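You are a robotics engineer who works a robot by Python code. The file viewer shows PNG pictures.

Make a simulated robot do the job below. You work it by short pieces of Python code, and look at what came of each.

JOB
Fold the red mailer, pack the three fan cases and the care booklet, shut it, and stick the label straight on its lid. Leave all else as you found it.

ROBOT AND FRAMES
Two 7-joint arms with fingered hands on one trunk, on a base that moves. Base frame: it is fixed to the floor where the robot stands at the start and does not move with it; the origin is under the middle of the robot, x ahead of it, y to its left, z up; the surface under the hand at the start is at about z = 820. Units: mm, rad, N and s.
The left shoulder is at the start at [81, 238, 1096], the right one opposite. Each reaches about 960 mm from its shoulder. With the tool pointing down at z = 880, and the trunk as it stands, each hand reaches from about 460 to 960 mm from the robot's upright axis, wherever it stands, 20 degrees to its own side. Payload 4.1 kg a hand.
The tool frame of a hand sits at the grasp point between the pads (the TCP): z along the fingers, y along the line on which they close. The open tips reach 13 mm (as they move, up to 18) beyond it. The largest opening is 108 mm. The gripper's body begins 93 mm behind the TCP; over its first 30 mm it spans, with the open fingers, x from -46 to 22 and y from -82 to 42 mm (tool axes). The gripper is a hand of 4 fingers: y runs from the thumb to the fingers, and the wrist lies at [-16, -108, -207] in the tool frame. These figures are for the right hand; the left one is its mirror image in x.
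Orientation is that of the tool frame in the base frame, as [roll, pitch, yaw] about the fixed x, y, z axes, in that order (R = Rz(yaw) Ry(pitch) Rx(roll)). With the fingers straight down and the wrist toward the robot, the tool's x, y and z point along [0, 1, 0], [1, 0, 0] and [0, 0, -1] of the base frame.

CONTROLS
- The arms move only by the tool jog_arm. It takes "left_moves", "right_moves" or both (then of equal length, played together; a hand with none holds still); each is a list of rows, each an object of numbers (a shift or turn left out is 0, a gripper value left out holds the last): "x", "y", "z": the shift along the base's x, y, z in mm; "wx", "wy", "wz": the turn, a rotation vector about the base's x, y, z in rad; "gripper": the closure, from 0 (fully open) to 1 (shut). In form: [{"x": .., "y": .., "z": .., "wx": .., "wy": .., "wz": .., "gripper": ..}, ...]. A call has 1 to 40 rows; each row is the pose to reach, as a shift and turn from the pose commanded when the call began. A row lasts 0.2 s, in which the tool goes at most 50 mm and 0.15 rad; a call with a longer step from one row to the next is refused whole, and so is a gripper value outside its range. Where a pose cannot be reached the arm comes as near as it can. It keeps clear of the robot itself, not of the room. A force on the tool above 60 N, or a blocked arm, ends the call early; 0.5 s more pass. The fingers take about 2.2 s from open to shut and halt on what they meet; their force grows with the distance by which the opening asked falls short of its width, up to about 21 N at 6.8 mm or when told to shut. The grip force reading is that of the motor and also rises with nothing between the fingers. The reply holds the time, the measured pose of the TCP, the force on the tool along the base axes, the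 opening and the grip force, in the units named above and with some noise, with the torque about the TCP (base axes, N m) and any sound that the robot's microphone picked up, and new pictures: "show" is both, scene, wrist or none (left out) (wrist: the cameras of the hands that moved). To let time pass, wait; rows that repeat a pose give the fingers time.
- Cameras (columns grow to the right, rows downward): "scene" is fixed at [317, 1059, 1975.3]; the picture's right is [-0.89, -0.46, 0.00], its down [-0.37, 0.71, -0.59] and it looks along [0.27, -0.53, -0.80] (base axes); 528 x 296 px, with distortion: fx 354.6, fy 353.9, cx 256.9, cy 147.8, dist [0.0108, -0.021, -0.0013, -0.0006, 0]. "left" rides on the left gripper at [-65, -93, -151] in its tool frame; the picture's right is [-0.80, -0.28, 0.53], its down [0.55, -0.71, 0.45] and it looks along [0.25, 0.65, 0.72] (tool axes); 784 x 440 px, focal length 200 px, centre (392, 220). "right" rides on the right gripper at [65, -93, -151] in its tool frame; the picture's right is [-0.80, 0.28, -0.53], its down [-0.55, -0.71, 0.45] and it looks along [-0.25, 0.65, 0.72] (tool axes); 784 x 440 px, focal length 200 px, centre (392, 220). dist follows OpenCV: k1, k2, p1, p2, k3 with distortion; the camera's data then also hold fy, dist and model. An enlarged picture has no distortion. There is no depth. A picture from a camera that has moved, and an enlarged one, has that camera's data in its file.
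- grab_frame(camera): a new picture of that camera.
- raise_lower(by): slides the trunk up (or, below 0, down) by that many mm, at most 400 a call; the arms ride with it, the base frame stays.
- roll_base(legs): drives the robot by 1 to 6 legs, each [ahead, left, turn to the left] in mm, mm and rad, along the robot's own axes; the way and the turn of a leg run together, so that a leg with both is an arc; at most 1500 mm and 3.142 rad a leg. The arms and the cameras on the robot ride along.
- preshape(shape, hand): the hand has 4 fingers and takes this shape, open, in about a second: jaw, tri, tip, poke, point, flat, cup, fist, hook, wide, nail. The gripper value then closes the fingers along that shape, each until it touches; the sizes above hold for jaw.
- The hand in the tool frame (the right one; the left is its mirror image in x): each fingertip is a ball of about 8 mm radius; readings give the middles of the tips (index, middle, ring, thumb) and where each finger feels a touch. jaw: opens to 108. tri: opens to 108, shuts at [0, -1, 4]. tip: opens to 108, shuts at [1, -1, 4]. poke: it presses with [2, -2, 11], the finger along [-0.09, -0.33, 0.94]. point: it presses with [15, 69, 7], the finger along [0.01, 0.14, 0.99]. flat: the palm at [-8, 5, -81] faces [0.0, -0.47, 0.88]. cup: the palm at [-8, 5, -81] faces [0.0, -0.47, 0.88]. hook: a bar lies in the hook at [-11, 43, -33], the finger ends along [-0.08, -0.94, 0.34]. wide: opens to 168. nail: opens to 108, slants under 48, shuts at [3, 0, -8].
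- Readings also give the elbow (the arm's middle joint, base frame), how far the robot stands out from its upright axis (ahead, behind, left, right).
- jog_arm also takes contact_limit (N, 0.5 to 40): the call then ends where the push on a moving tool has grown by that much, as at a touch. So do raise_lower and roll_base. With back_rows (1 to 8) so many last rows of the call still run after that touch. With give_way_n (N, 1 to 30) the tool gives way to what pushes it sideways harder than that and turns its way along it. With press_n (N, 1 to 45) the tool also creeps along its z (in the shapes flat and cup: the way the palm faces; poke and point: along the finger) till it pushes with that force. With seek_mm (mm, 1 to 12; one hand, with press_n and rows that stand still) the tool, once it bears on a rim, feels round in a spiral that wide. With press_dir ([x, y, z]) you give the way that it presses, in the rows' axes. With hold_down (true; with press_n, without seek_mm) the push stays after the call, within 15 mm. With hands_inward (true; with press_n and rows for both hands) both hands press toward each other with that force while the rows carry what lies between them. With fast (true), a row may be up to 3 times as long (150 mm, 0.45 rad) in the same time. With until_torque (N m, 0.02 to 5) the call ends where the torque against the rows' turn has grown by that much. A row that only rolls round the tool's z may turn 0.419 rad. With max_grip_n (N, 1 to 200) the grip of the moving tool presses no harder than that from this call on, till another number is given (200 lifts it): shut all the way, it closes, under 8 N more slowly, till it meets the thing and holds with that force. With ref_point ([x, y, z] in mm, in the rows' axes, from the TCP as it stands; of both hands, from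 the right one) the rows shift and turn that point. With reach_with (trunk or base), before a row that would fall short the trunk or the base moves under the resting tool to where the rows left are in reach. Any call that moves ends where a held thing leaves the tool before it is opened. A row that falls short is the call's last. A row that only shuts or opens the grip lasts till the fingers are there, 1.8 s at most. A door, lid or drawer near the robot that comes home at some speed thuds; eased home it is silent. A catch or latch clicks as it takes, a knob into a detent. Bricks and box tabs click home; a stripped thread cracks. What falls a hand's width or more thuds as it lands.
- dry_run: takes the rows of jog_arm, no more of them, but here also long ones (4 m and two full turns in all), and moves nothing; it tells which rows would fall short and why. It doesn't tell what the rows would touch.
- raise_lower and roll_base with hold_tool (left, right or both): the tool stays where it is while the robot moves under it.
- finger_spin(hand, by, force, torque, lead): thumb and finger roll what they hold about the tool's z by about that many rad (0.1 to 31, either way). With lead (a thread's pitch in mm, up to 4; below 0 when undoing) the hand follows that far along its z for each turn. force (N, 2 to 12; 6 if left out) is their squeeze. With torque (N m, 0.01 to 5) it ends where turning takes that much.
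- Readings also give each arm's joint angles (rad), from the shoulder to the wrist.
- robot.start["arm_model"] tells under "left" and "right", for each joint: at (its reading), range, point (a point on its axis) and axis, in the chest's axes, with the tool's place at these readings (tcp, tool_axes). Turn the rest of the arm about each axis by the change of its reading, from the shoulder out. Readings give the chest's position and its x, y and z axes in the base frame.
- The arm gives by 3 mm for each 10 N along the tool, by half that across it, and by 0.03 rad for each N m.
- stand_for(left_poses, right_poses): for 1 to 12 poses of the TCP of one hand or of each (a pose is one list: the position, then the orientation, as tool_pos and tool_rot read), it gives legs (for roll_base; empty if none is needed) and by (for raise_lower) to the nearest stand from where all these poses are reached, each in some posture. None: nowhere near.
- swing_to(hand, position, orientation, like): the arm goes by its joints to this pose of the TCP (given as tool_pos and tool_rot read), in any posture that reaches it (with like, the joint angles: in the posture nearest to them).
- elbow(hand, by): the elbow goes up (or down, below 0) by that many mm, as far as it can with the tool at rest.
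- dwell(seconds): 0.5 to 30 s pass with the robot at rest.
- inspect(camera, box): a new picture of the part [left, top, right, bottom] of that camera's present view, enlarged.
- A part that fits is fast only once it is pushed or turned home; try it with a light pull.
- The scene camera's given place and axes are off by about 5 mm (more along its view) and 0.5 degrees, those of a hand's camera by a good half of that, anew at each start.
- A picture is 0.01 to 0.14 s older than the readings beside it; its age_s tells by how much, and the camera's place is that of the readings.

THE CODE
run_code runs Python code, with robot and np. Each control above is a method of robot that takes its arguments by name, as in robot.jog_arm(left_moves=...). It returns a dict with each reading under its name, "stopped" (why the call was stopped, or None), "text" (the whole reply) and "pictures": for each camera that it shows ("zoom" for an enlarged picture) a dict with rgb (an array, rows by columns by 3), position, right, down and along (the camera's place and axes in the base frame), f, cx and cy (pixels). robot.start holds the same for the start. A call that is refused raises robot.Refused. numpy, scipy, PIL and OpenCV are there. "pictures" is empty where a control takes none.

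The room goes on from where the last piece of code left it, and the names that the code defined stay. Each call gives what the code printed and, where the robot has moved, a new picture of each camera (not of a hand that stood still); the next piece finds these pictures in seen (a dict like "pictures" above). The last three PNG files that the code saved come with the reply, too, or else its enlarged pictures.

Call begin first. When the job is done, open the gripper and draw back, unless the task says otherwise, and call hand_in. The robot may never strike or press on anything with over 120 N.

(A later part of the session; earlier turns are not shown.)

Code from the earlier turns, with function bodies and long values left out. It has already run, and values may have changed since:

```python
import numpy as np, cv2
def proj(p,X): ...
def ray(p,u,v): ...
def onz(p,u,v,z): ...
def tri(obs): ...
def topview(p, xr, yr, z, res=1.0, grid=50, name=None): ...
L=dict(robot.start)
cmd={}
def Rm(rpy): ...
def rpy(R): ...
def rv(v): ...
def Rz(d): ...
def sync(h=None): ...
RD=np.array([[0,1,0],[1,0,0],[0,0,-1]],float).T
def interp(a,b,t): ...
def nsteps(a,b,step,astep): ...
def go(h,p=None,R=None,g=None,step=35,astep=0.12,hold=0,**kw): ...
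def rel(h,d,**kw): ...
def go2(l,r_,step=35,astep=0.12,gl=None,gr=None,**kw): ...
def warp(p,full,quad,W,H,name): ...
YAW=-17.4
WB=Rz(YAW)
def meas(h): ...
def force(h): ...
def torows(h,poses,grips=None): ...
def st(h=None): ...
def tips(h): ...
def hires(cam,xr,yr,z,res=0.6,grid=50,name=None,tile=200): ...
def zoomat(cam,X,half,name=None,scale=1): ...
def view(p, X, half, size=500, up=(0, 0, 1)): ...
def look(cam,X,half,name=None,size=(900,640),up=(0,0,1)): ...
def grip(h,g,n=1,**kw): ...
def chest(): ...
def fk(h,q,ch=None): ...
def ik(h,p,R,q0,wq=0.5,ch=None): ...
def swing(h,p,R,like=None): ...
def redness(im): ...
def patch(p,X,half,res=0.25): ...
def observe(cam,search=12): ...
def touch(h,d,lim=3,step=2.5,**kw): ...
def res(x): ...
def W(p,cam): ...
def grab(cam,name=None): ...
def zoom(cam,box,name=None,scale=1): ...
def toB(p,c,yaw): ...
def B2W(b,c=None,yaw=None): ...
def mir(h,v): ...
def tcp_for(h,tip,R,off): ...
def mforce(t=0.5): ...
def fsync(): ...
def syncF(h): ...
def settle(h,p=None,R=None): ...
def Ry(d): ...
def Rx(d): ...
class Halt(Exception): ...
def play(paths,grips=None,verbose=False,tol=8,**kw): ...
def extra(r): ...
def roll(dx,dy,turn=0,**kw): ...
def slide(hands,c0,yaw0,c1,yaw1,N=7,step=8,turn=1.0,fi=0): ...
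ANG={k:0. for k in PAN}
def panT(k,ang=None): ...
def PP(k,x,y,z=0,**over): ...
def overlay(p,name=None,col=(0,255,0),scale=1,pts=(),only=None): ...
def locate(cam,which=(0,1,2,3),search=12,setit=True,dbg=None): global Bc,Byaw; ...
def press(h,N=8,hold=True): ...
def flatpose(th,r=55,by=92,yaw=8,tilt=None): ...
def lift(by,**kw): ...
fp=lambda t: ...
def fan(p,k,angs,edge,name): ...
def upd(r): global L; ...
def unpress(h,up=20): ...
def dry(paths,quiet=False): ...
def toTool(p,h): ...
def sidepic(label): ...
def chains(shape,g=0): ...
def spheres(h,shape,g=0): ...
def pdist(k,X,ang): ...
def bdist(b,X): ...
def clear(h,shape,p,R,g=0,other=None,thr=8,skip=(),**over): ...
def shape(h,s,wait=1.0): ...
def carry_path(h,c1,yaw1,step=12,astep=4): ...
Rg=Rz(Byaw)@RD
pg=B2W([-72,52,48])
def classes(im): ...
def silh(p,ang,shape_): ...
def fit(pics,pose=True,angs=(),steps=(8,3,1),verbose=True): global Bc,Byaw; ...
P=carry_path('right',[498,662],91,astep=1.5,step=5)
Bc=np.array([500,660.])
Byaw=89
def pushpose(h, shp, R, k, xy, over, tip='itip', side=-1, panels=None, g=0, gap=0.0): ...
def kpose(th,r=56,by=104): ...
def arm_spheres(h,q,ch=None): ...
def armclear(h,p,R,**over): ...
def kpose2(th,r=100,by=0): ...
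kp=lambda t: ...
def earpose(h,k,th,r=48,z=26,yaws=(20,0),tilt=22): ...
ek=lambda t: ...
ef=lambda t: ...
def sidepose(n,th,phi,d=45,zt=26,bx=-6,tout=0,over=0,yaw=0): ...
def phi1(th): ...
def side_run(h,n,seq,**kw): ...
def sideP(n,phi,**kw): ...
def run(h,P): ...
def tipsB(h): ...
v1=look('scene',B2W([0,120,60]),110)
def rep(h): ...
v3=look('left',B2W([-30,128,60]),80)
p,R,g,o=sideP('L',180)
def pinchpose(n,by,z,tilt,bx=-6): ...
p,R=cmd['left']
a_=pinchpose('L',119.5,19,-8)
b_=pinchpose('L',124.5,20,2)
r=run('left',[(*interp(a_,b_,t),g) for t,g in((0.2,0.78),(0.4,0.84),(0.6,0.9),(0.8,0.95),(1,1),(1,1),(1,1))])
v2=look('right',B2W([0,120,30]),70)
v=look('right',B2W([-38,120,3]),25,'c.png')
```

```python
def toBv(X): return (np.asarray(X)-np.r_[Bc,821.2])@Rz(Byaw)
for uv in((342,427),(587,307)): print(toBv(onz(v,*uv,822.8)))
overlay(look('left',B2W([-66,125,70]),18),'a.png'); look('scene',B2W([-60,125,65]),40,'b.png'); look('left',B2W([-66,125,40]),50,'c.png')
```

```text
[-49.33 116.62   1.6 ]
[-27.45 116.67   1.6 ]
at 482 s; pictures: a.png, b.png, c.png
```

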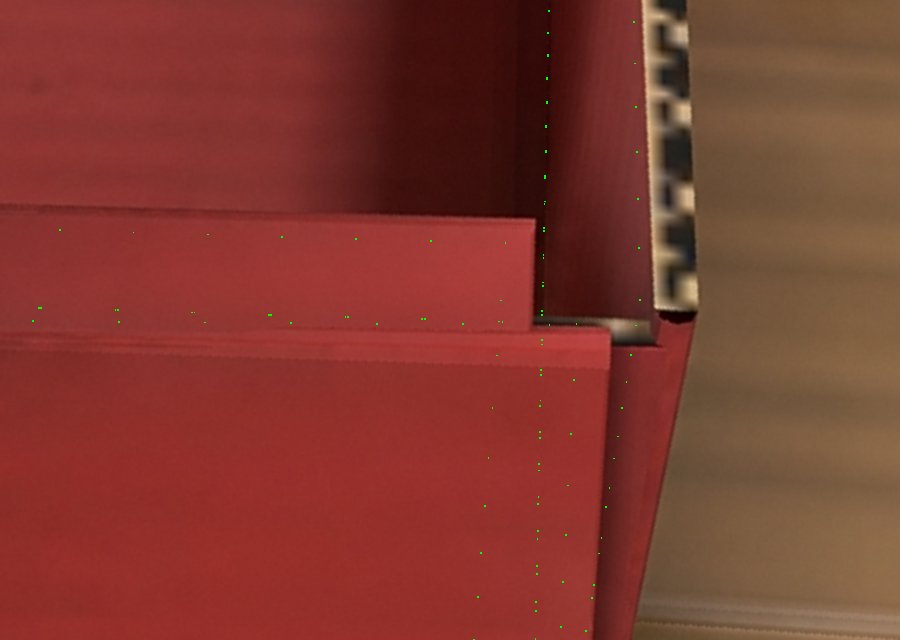

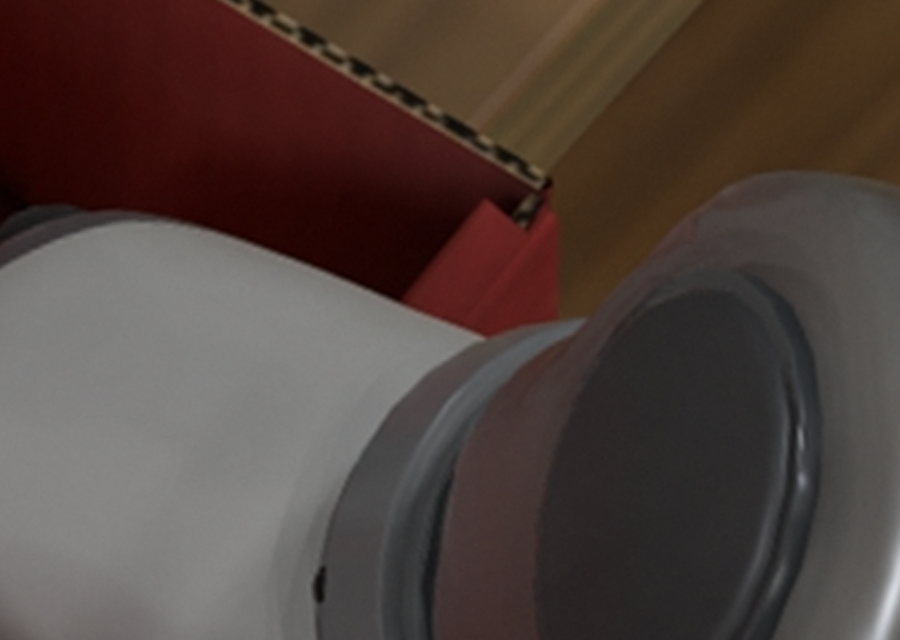

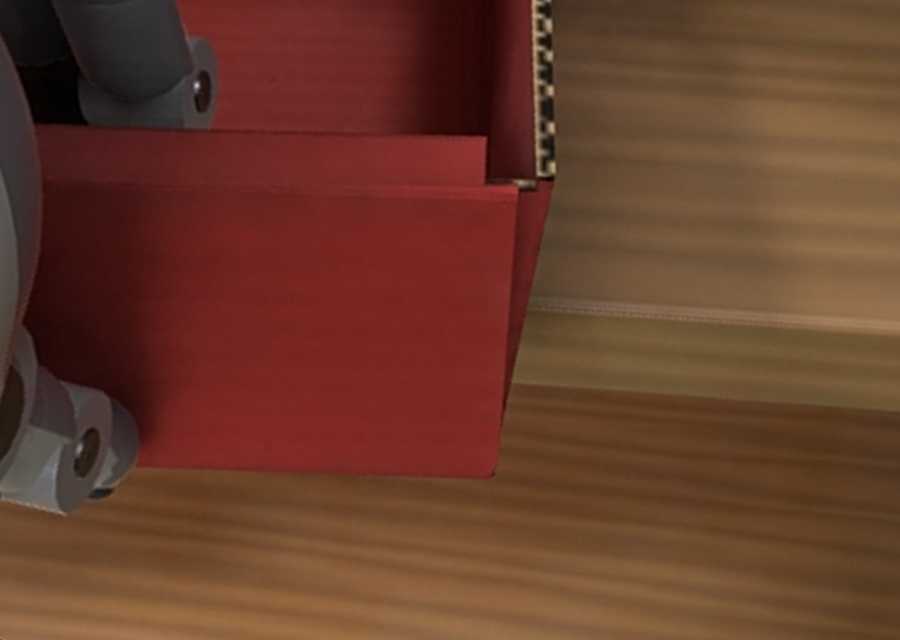

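```python
for i in range(4):
    p,R=cmd['left']; r=run('left',[(p+[-1.5,0,0.3],R,1.0)]*3); print([l for l in r['text'].split('\n') if 'click' in l or 'sound' in l]); rep('left')
    if 'click' in r['text'] or force('left')[0]>9: break
v=look('right',B2W([-38,120,3]),25,'c.png'); overlay(look('right',B2W([0,120,30]),70),'b.png')
```

```text
[]
[-7.97  0.54  0.25] [[-8.0, 6.2, 3.7], [8.8, 6.0, 2.7], [28.4, 6.3, -1.5], [-0.5, -4.0, 1.7]] 12.2 21.3
[[-12.7, 115.4, 17.9], [4.9, 114.9, 19.3], [-5.8, 136.3, 19.0]]
[]
[-5.47  1.44 -0.15] [[-8.3, 5.7, 3.4], [10.2, 6.2, 1.1], [27.6, 6.1, -0.5], [-0.8, -3.8, 2.0]] 11.9 21.2
[[-13.1, 115.6, 18.1], [5.4, 114.3, 20.7], [-6.2, 136.5, 19.2]]
[]
[-0.96  0.34 -1.32] [[-9.7, 6.2, 2.4], [9.1, 6.1, 2.2], [27.5, 6.3, 0.3], [-1.1, -3.1, 2.0]] 11.2 21.1
[[-14.1, 115.8, 19.1], [3.9, 114.6, 19.9], [-6.5, 136.0, 19.4]]
[]
[ 2.52  0.82 -1.98] [[-9.2, 6.7, 3.4], [8.7, 6.7, 1.4], [27.5, 6.1, -1.1], [-1.1, -2.7, 1.9]] 10.6 20.8
[[-12.4, 116.5, 18.7], [5.7, 116.0, 20.4], [-5.1, 136.1, 19.6]]
at 488 s; pictures: scene, left, c.png, b.png
```

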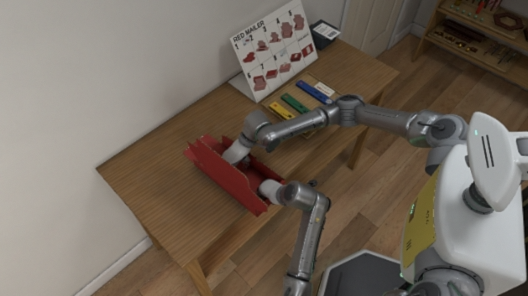

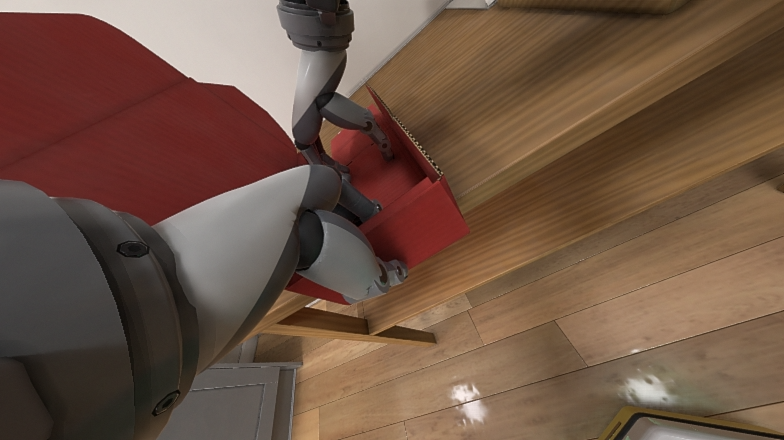

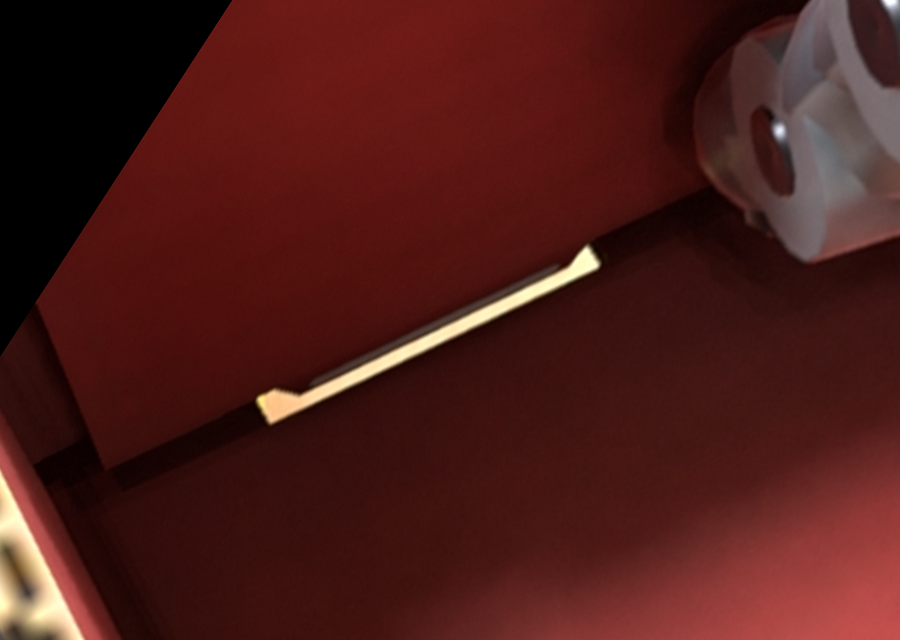

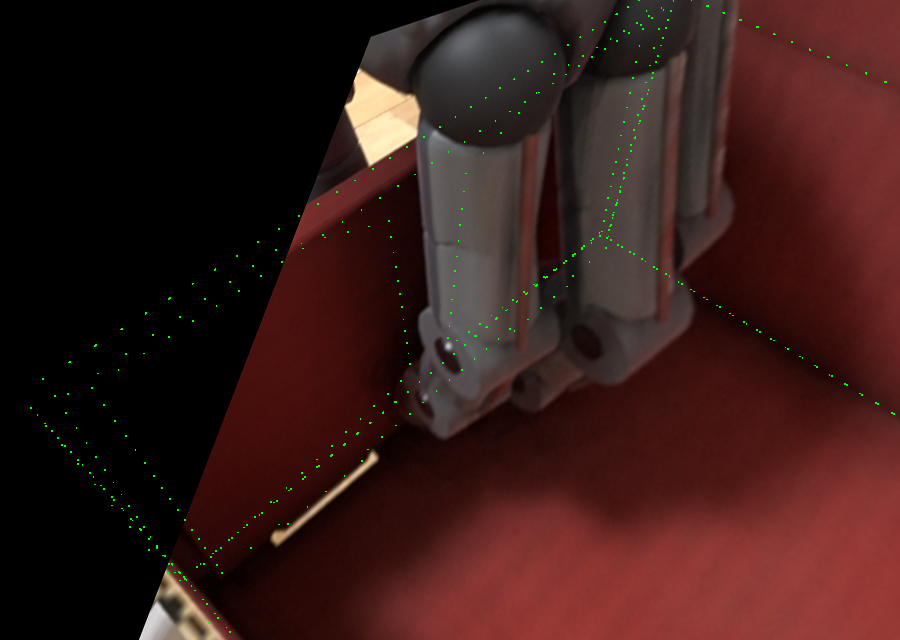

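```python
KNOWN=set(robot.start.keys())
def upd(r):
    global L
    L={k:v for k,v in r.items() if k!='pictures'}
    for l in r['text'].split('\n'):
        k=l.split(':')[0]
        if k not in KNOWN and not any(w in k for w in('touch','mean force','joints allow','still pressing','stopped')) and l.strip(): print('   [note]',l)
    return r
p,R=cmd['left']; run('left',[(p+[1.5,0,-1],R,1.0)]*2); p,R=cmd['left']
run('left',[(p,R,g) for g in(0.9,0.86,0.82,0.78,0.74,0.7,0.7,0.7)]); rep('left')
v=look('right',B2W([-38,120,3]),25,'c.png'); overlay(look('right',B2W([0,120,30]),70),'b.png')
```

```text
[-0.16  0.21  0.28] None 31.3 0.0
[[-12.2, 102.7, 16.5], [6.7, 102.6, 17.2], [-1.1, 151.0, 16.9]]
at 492 s; pictures: scene, left, c.png, b.png
```

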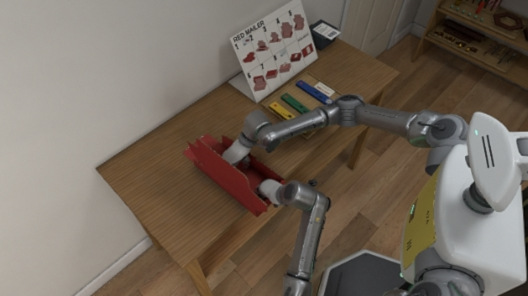

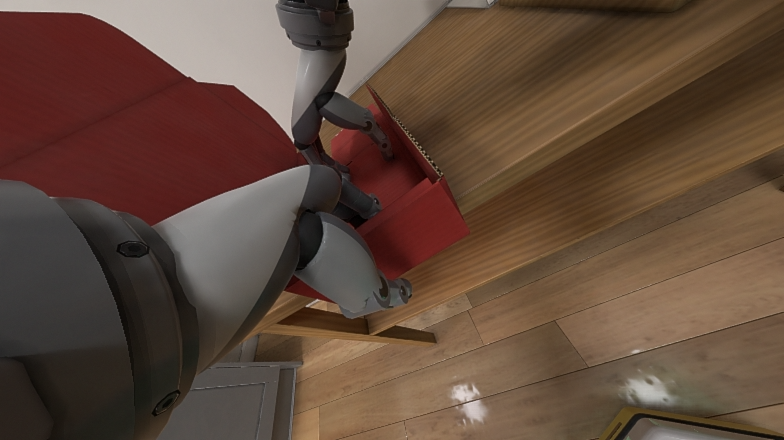

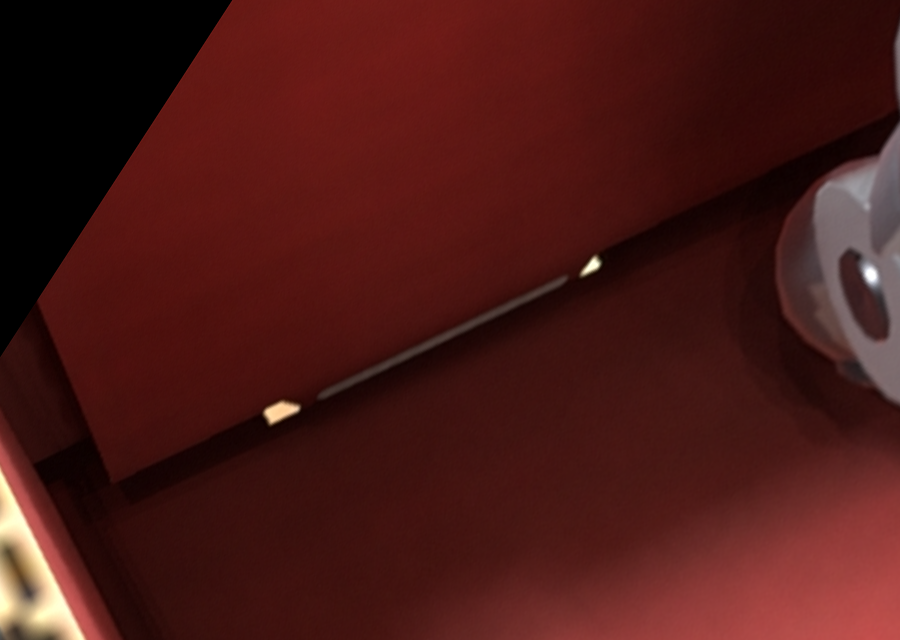

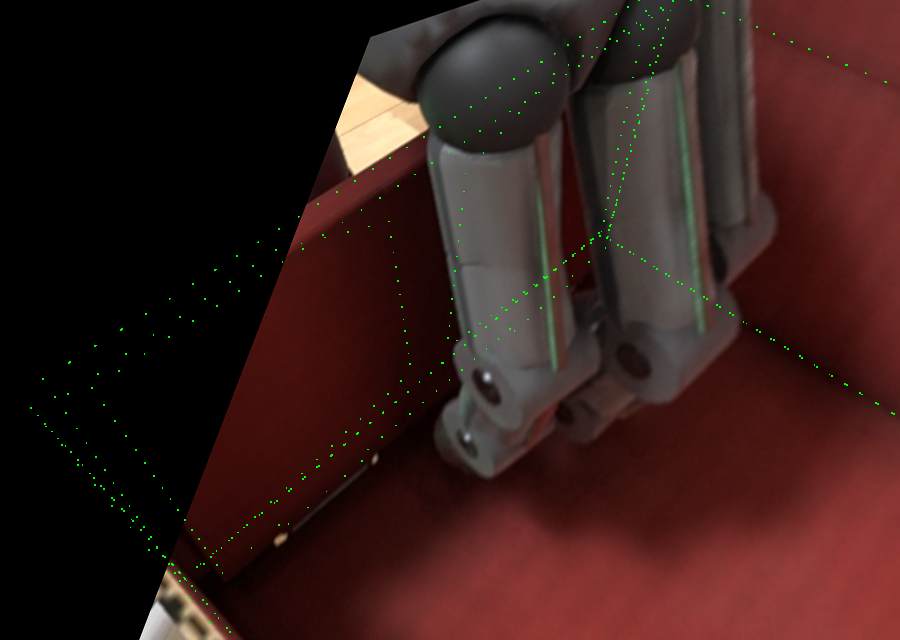

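```python
sync('left'); rel('left',[0,0,75],step=20); rel('left',[-50,0,20]); upd(robot.dwell(seconds=2))
overlay(look('right',B2W([0,120,30]),70),'a.png'); look('right',B2W([38,120,3]),25,'b.png'); overlay(look('left',B2W([0,125,40]),100),'c.png')
```

```text
at 496 s; pictures: scene, left, a.png, b.png, c.png
```

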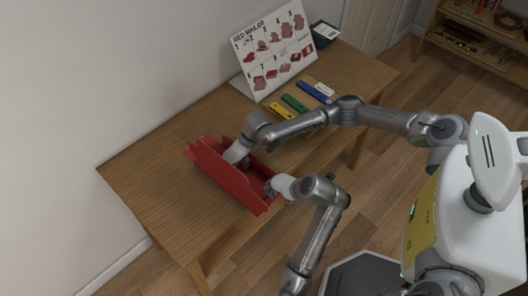

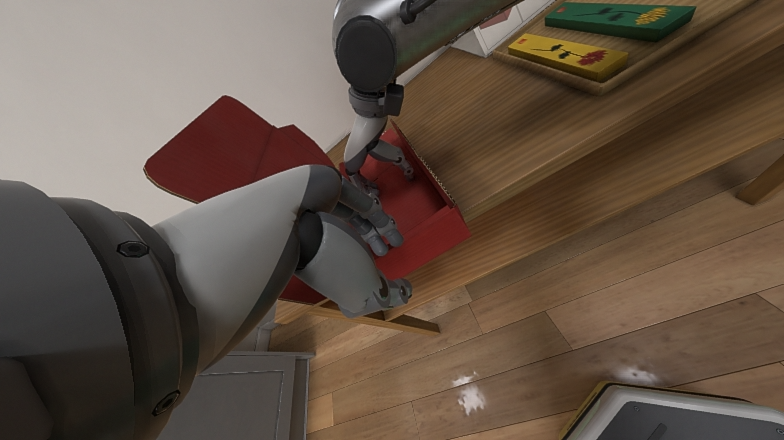

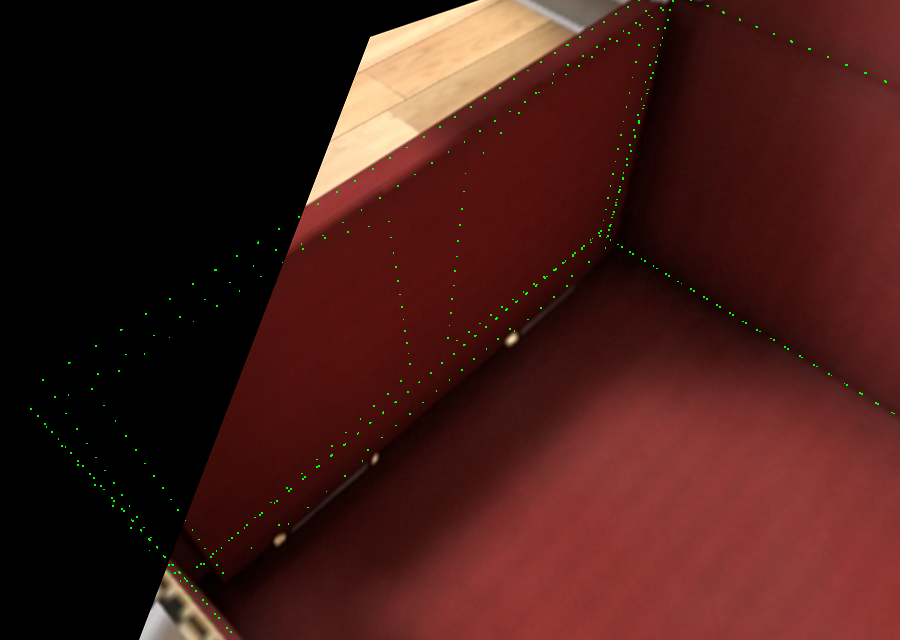

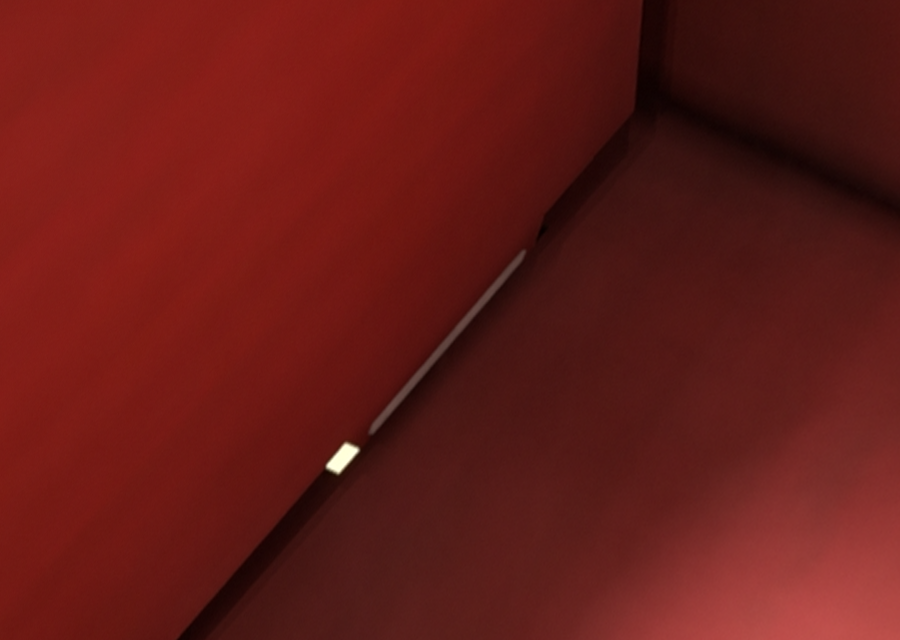

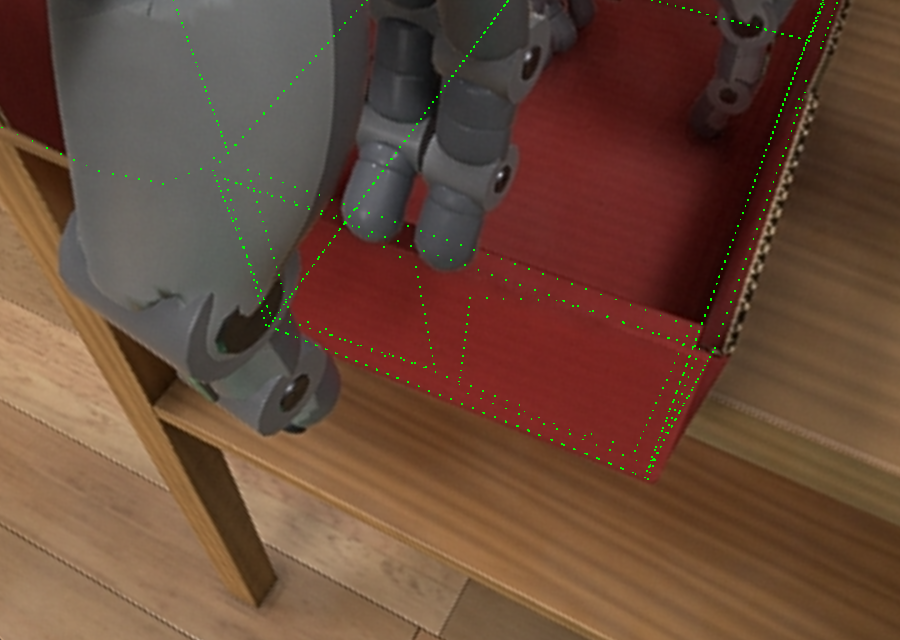

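```python
ANG.update(SL=90,spL=90,IL=89,eFL=90,eKL=90,F=86,K=84,lid=1)
go('left',[260,760,960],Rz(-10)@RD); go('left',[330,1000,1000],Rz(-20)@RD,g=0.3)
unpress('right',115); grip('right',0.6)
v1=look('scene',B2W([0,-40,60]),260,size=(600,440)); v3=look('left',B2W([30,0,100]),230,size=(600,440)); v2=look('right',B2W([0,60,50]),130,size=(600,440))
fit([v1,v2,v3],pose=True,angs=['K','lid','F'])
Rg=Rz(Byaw)@RD; pg=PP('F',-72-48,48)
print(clear('right','jaw',pg,Rg,0.6,thr=15))
go('right',pg+[0,0,65],Rg); settle('right'); go('right',pg,Rg,step=15,contact_limit=4)
grip('right',1,3,max_grip_n=12); st('right'); print(extra(L))
P=carry_path('right',[545,695],0,astep=3); assert dry({'right':P})
overlay(v1,'a.png',scale=1.5)
```

```text
>> right_still pressing with: 15 | right_touch: [-, [-11.9, 40.4, 12.9], -, [0.0, -42.3, 12.3]] | stopped in row 6 (right hand): the held thing left the tool; the commanded pose is now the measured one
Traceback (most recent call last):
  File "code76", line 3, in <module>
    go('left',[260,760,960],Rz(-10)@RD); go('left',[330,1000,1000],Rz(-20)@RD,g=0.3)
                                         ~~^^^^^^^^^^^^^^^^^^^^^^^^^^^^^^^^^^^^^^^^^
  File "code4", line 56, in go
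    return play({h:P},None if g is None else {h:[g]*len(P)},**kw)
  File "code27", line 18, in play
    if bad: raise Halt(bad)
            ^^^^^^^^^^^^^^^
Halt: stopped in row 6 (right hand): the held thing left the tool; the commanded pose is now the measured one
at 499 s; pictures: scene, left
```

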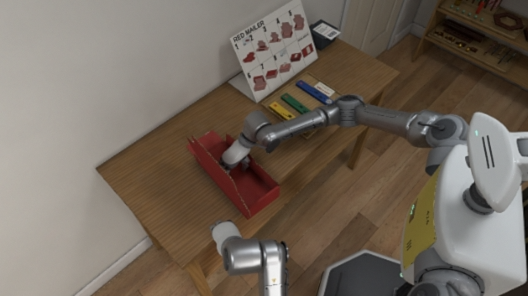

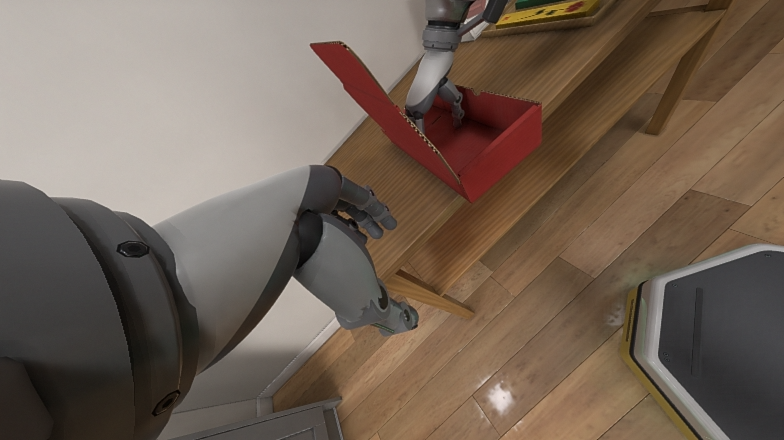

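```python
st()
v1=look('scene',B2W([0,0,100]),230); v3=look('left',B2W([30,60,120]),200)
overlay(v1,'a.png'); overlay(v3,'b.png')
```

```text
left t 499.2 pos [301.8 893.3 982.2] y [ 0.96 -0.28 -0.  ] z [-0. -0. -1.] F [ 0.1 -0.2 -0.3] gap 79.0 gf 0.1 stop stopped in row 6 (right hand): the held thing left the tool; the commanded pose is now the measured one
right t 499.2 pos [546.  669.2 834.7] y [0.21 0.98 0.01] z [ 0.01  0.01 -1.  ] F [ 1.1  4.5 15. ] gap 63.5 gf 0.0 stop stopped in row 6 (right hand): the held thing left the tool; the commanded pose is now the measured one
at 499 s; pictures: a.png, b.png
```

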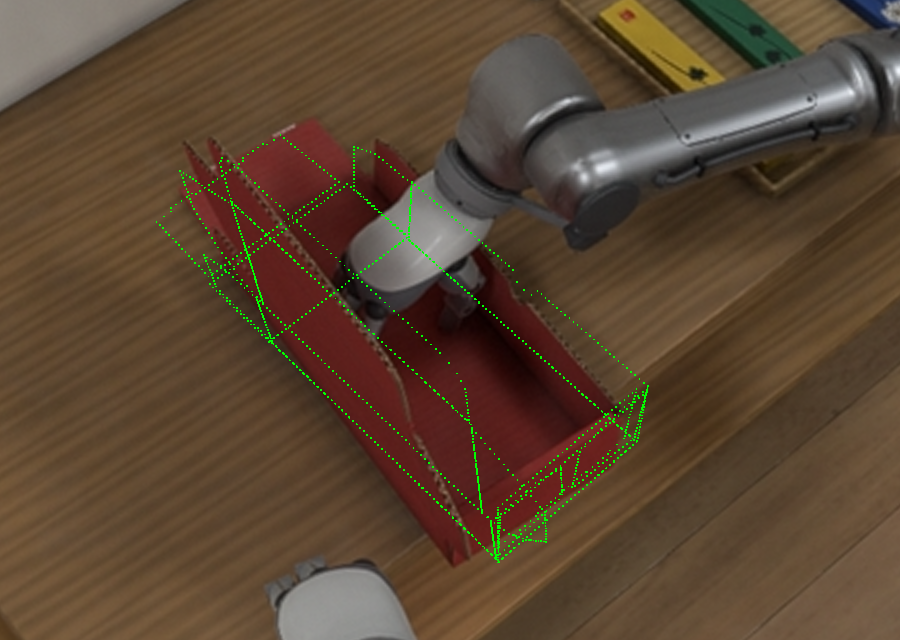

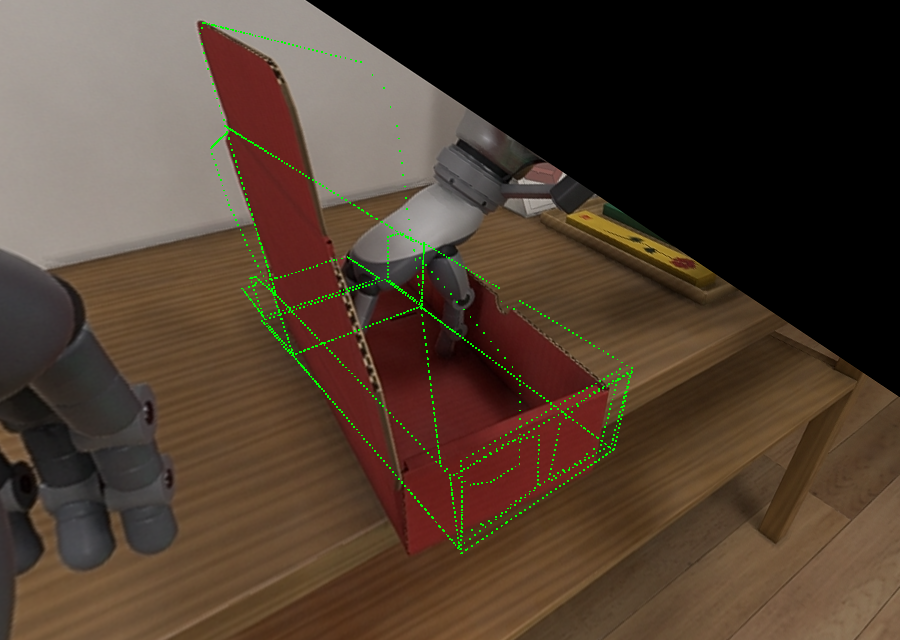

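```python
def gcur(h): return float(np.clip(1-L[h+'_finger_gap']/108,0,1))
def shp(h):
    s=L[h+'_shape']; return s if s in('flat','point','poke','tip','nail') else 'jaw'
def check(h,poses,g=None,thr=10,skip=(),start=None,other=True):
    o='left' if h=='right' else 'right'; oth=(shp(o),*meas(o),gcur(o)) if other else None; worst={}
    prev=start or cmd[h]; gs=[gcur(h)] if g is None else [gcur(h),g]
    for b in poses:
        b=(np.array(b[0],float),b[1]); n=nsteps(prev,b,10,0.05)
        for i in range(1,n+1):
            for gg in gs:
                for k,v in clear(h,shp(h),*interp(prev,b,i/n),gg,other=oth,thr=thr,skip=skip).items():
                    if k not in worst or v[1]<worst[k][1]: worst[k]=v
        prev=b
    return worst
def mv(h,*poses,g=None,thr=8,skip=(),step=30,**kw):
    if np.linalg.norm(force(h))<2.5: sync(h)
    poses=[(np.array(p,float),R) for p,R in poses]
    w=check(h,poses,g,thr,skip)
    if w: raise Halt('path too close: %s'%w)
    if not dry({h:poses},quiet=True): raise Halt('dry')
    for p,R in poses: go(h,p,R,g=g,step=step,**kw)
def refit(angs=('K','lid','F'),cams=('scene','left','right'),c=(0,0,90),half=240,show=0,pose=True):
    vs=[look(k,B2W(c),half if k=='scene' else min(half,0.7*np.linalg.norm(grab(k)['position']-B2W(c))),size=(600,440)) for k in cams]
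    fit(vs,pose=pose,angs=list(angs))
    for v,n in zip(vs[:show],'abc'): overlay(v,n+'.png',scale=1.5)
Byaw=85; Bc=np.array([500,672.])
refit(('K','lid','F','dL','tuck'),show=3)
```

```text
fit [506.  675.8] 84.4 {'K': 84.0, 'lid': 0.0, 'F': 88.2, 'dL': 17.0, 'tuck': -1.8}
at 499 s; pictures: a.png, b.png, c.png
```

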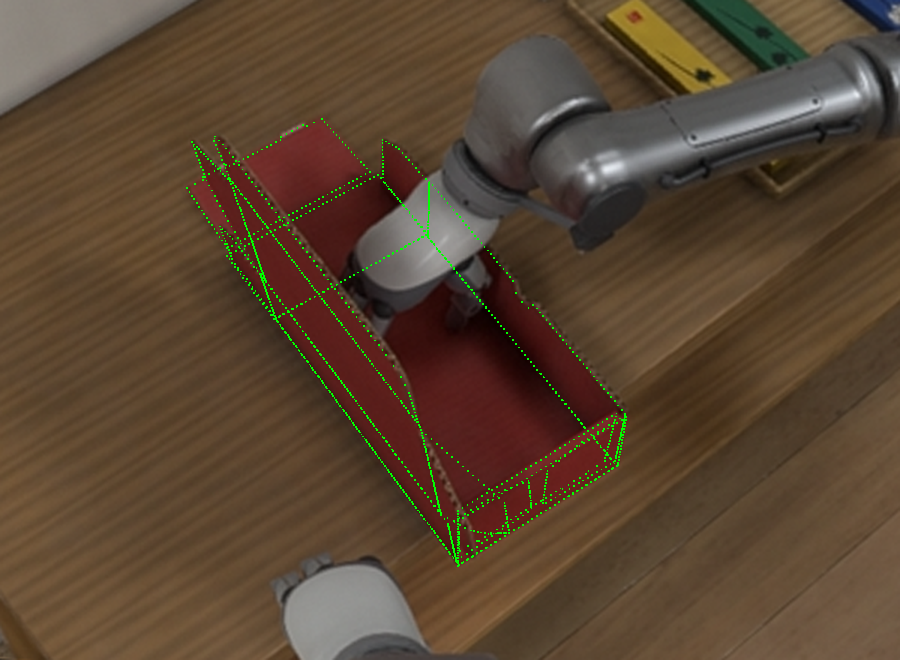

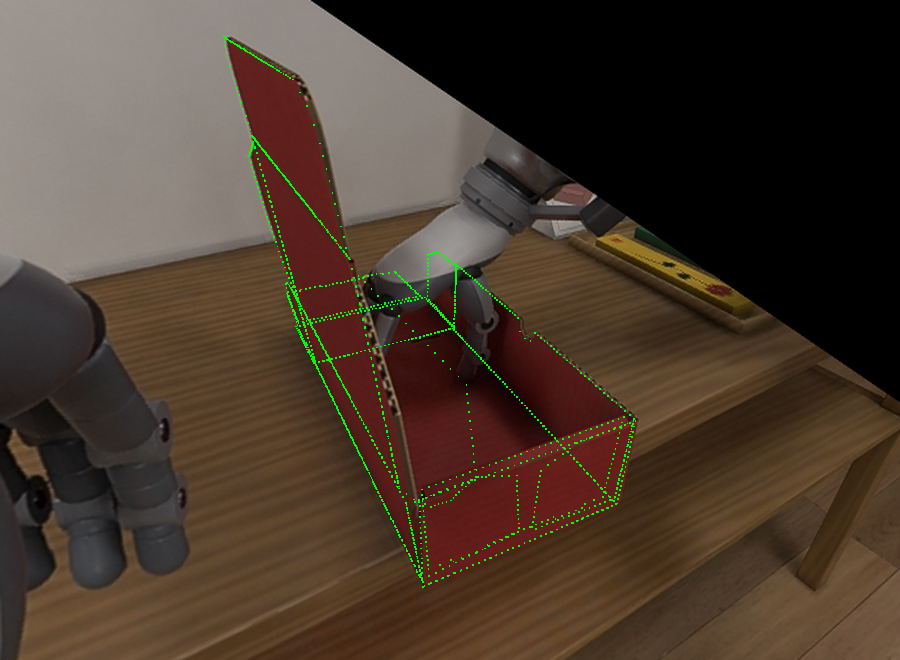

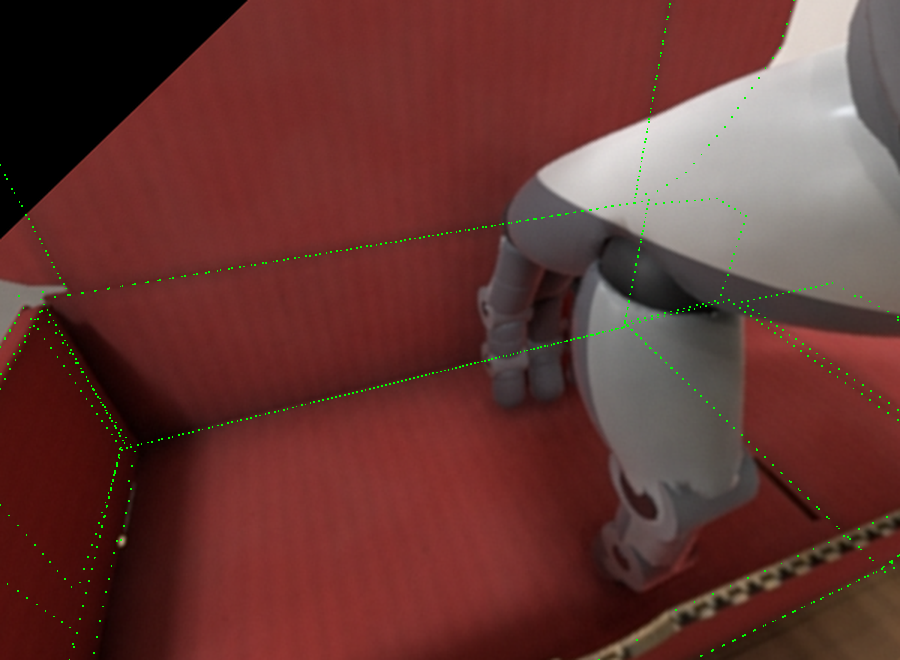

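```python
ANG.update(dL=-2,tuck=0)
mv('left',([330,1000,1000],Rz(-20)@RD))
unpress('right',100); grip('right',0.6)
Rg=Rz(Byaw)@RD; pg=PP('F',-72-48,48)
mv('right',(pg+[0,0,65],Rg)); settle('right'); go('right',pg,Rg,step=15,contact_limit=4)
grip('right',1,3,max_grip_n=12); st('right'); print(extra(L))
P=carry_path('right',[545,700],-3,astep=2.5); assert dry({'right':P})
run('right',[(p,R,1) for p,R in P]); Bc=np.array([545,700.]); Byaw=0
refit(('K',),cams=('scene','left'),show=2)
```

```text
right t 514.2 pos [449.8 607.2 868.9] y [0.1 1.  0. ] z [ 0.01  0.   -1.  ] F [ 0.   0.2 -0.1] gap 0.3 gf 12.1 stop None
left_mean force: [0.11, -0.06, 0.14] | right_mean force: [-0.01, -0.13, -0.1] | right_touch: [[10.2, -2.5, 4.9], [-8.9, -1.7, 4.0], [-27.5, -3.1, 0.0], [1.0, -4.8, 3.2]]
dry: every row is in reach
fit [544.6 706. ] 0.8 {'K': 84.0}
at 522 s; pictures: scene, right, left, a.png, b.png
```

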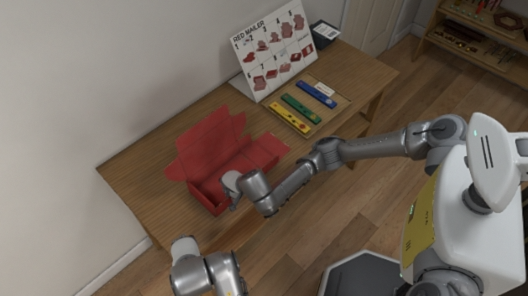

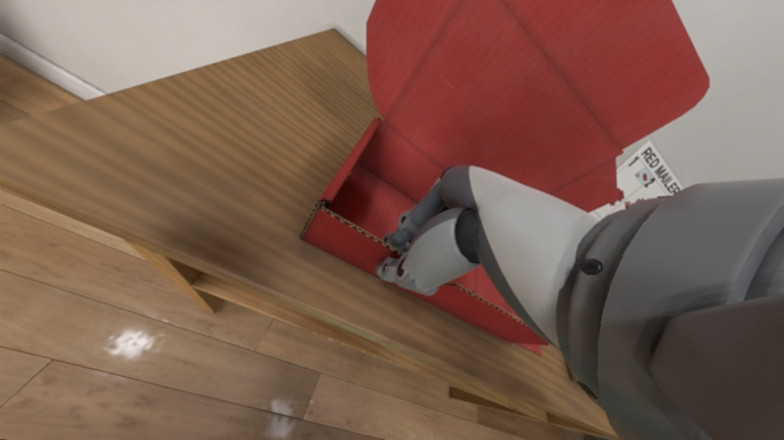

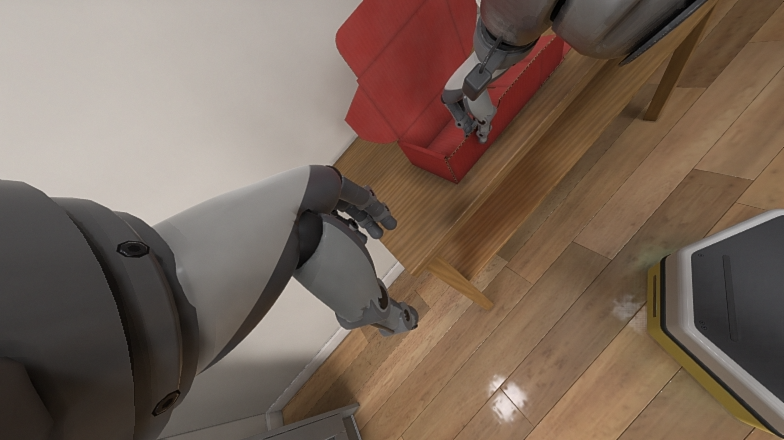

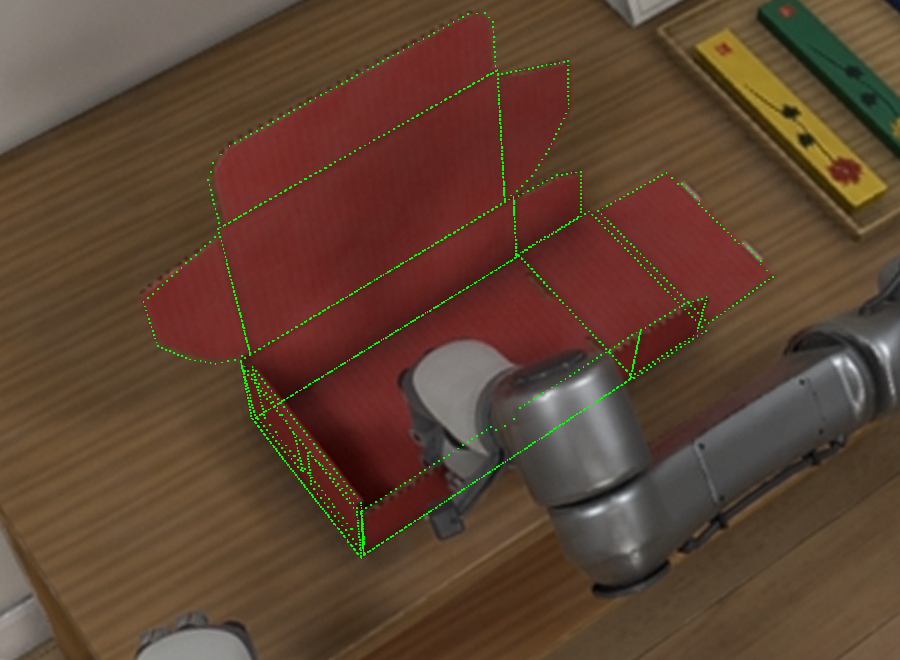

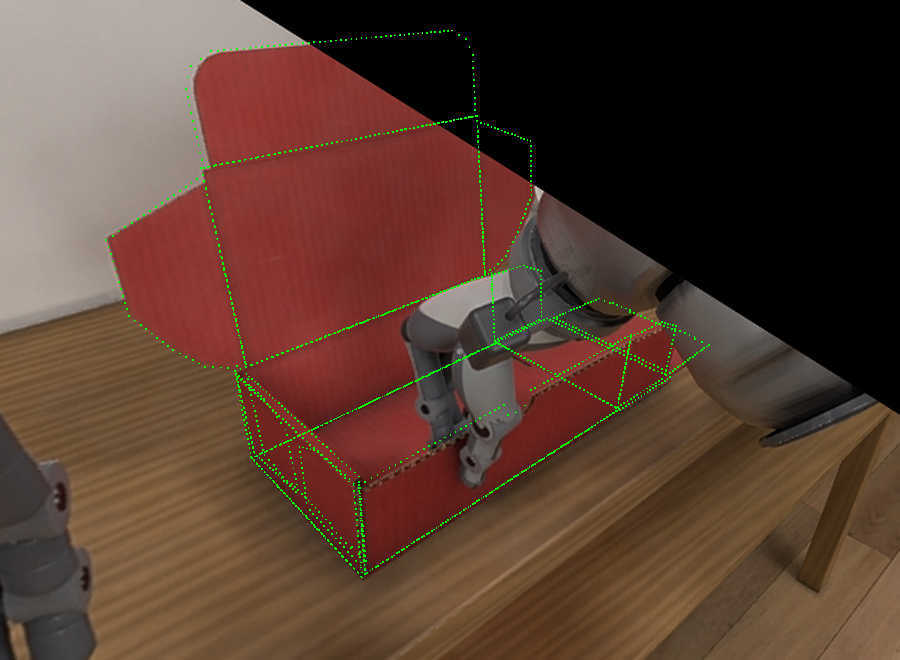

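```python
def basepose():
    b=L['robot x, y, heading']; return WB.T@np.array([b[0],b[1],0]), np.degrees(b[2])-YAW
def home(h,z=1060,x=470,y=300):
    c,hd=basepose(); s=1 if h=='left' else -1
    return c+Rz(hd)@np.array([x,s*y,z]), Rz(hd-s*15)@RD
def stand(x,y,hd,**kw):
    c,h0=basepose(); return roll(x-c[0],y-c[1],hd-h0,**kw)
grip('right',0.6,2,max_grip_n=200); sync('right'); rel('right',[0,0,70],step=20)
mv('right',(cmd['right'][0]+[-40,-60,80],cmd['right'][1]),home('right')); mv('left',home('left'))
roll(0,210,-25); stand(-140,900,-25); st()
refit(('K',),cams=('scene','left','right'),show=1)
```

```text
dry: right hand would fall short: row 2 (row 2: joint 4, 6 at its end (1 is at the shoulder); short by 115.0 mm and 0.297 rad; another posture of the arm reaches the last pose; with reach_with the robot looks for a place from which the rows are in reach)
Traceback (most recent call last):
  File "code80", line 10, in <module>
    mv('right',(cmd['right'][0]+[-40,-60,80],cmd['right'][1]),home('right')); mv('left',home('left'))
    ~~^^^^^^^^^^^^^^^^^^^^^^^^^^^^^^^^^^^^^^^^^^^^^^^^^^^^^^^^^^^^^^^^^^^^^^
  File "code78", line 21, in mv
    if not dry({h:poses},quiet=True): raise Halt('dry')
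                                      ^^^^^^^^^^^^^^^^^
Halt: dry
at 525 s; pictures: scene, right
```

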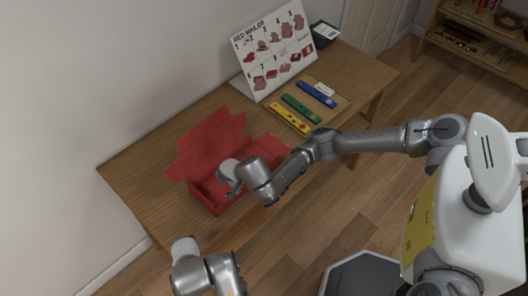

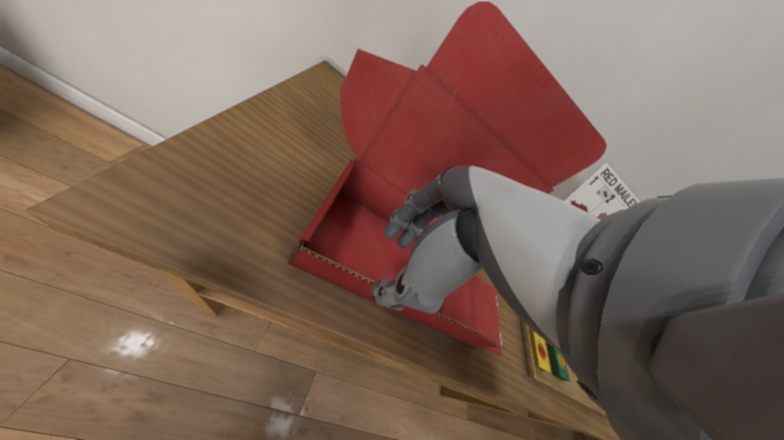

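```python
def home(h,z=1020,x=540,y=280):
    c,hd=basepose(); s=1 if h=='left' else -1
    return c+Rz(hd)@np.array([x,s*y,z]), Rz(hd-s*15)@RD
mv('right',(cmd['right'][0]+[-30,-60,70],cmd['right'][1]),home('right')); mv('left',home('left'))
print(meas('right')[0],meas('left')[0])
roll(0,210,-25); stand(-140,900,-25); st()
refit(('K',),cams=('scene','left','right'),show=1)
```

```text
[ 457.63  451.82 1021.3 ] [ 224.83  965.62 1020.9 ]
base [-102.83  680.59    0.  ] 0.32585770510146617 None 
base [-84.39 906.34   0.  ] -25.170764178220168 None 
left t 535.1 pos [ 519.7  930.1 1019.5] y [ 0.76 -0.65  0.  ] z [ 0. -0. -1.] F [ 0.3 -0.  -0.4] gap 79.0 gf 0.1 stop None
right t 535.1 pos [ 275.7  420.2 1021.8] y [ 0.98 -0.17  0.01] z [ 0.01 -0.   -1.  ] F [ 0.7 -0.8 -0.1] gap 43.8 gf 0.1 stop None
fit [543.6 711. ] 1.4 {'K': 84.6}
at 535 s; pictures: scene, right, left, a.png
```

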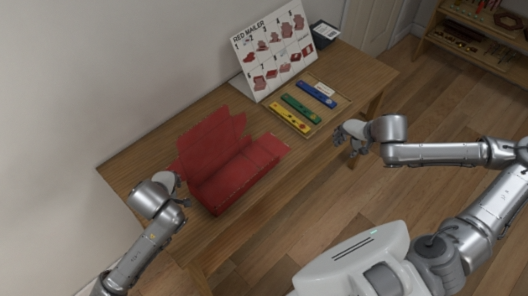

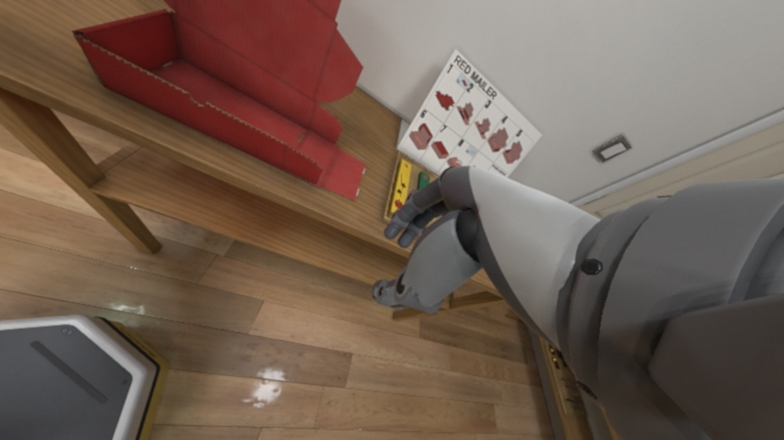

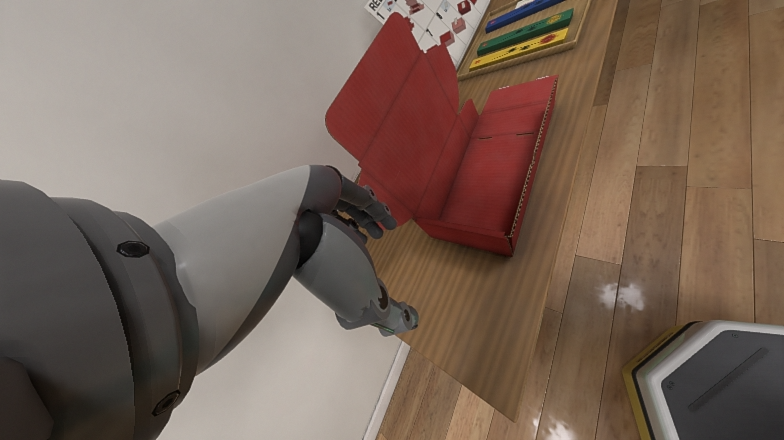

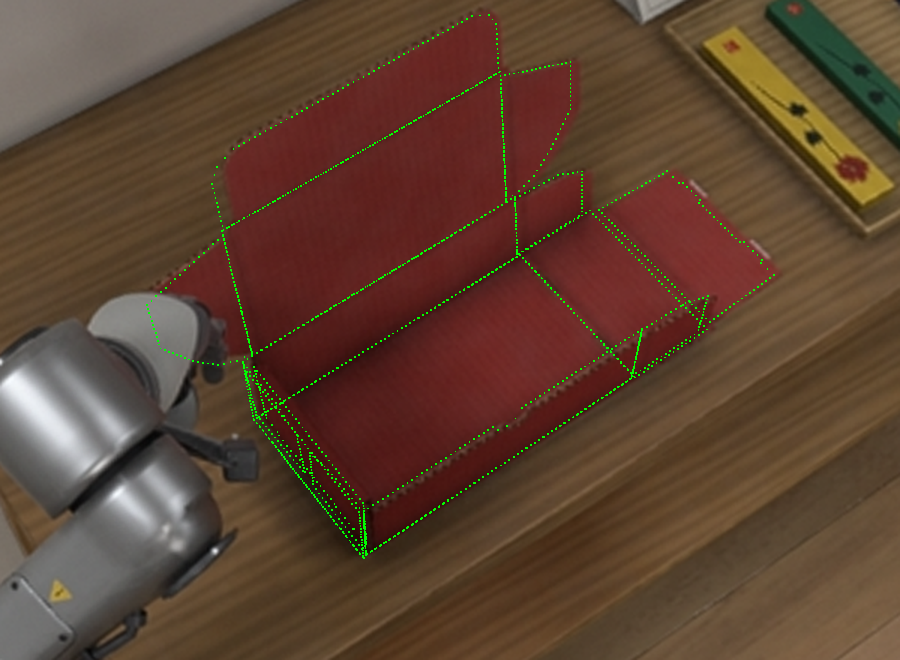

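```python
def roll(dx,dy,turn=0,**kw):
    hd=L['robot x, y, heading'][2]-np.radians(YAW); a=np.radians(turn)
    d=rv([0,0,-hd-a/2])@np.array([dx,dy,0.])/np.sinc(a/2/np.pi)
    r=upd(robot.roll_base(legs=[[float(d[0]),float(d[1]),float(a)]],**kw)); sync(); c,h=basepose(); print('base',c,round(h,1),r['stopped']); return r
SC=[np.eye(3),np.zeros(3)]
_W0=W
def W(p,cam):
    q=_W0(p,cam)
    if cam=='scene':
        q['position']=SC[0]@q['position']+SC[1]
        for k in('right','down','along'): q[k]=SC[0]@q[k]
    return q
def register(cams=('left','right'),angs=()):
    global Bc,Byaw
    refit(angs,cams=cams); c1,y1=Bc.copy(),Byaw
    refit((),cams=('scene',)); c0,y0=Bc.copy(),Byaw
    Q=Rz(y1-y0); t=np.r_[c1,0]-Q@np.r_[c0,0]; SC[0],SC[1]=Q@SC[0],Q@SC[1]+t
    Bc,Byaw=c1,y1; print('scene shift',c1-c0,round(y1-y0,2),' table edge x at box:',(SC[0]@np.array([418,Bc[1],0])+SC[1])[0])
roll(-55,0); register(angs=('K','F'))
refit(('K','F','lid'),show=2)
```

```text
base [-143.21  905.09    0.  ] -25.1 None
fit [546. 712.] 1.4 {'K': 85.0, 'F': 87.2}
fit [545.4 705.4] 0.4 {}
scene shift [0.6 6.6] 1.05  table edge x at box: 418.5004479069995
fit [545.2 712.4] 1.5 {'K': 84.6, 'F': 87.6, 'lid': 0.0}
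at 537 s; pictures: scene, right, left, a.png, b.png
```

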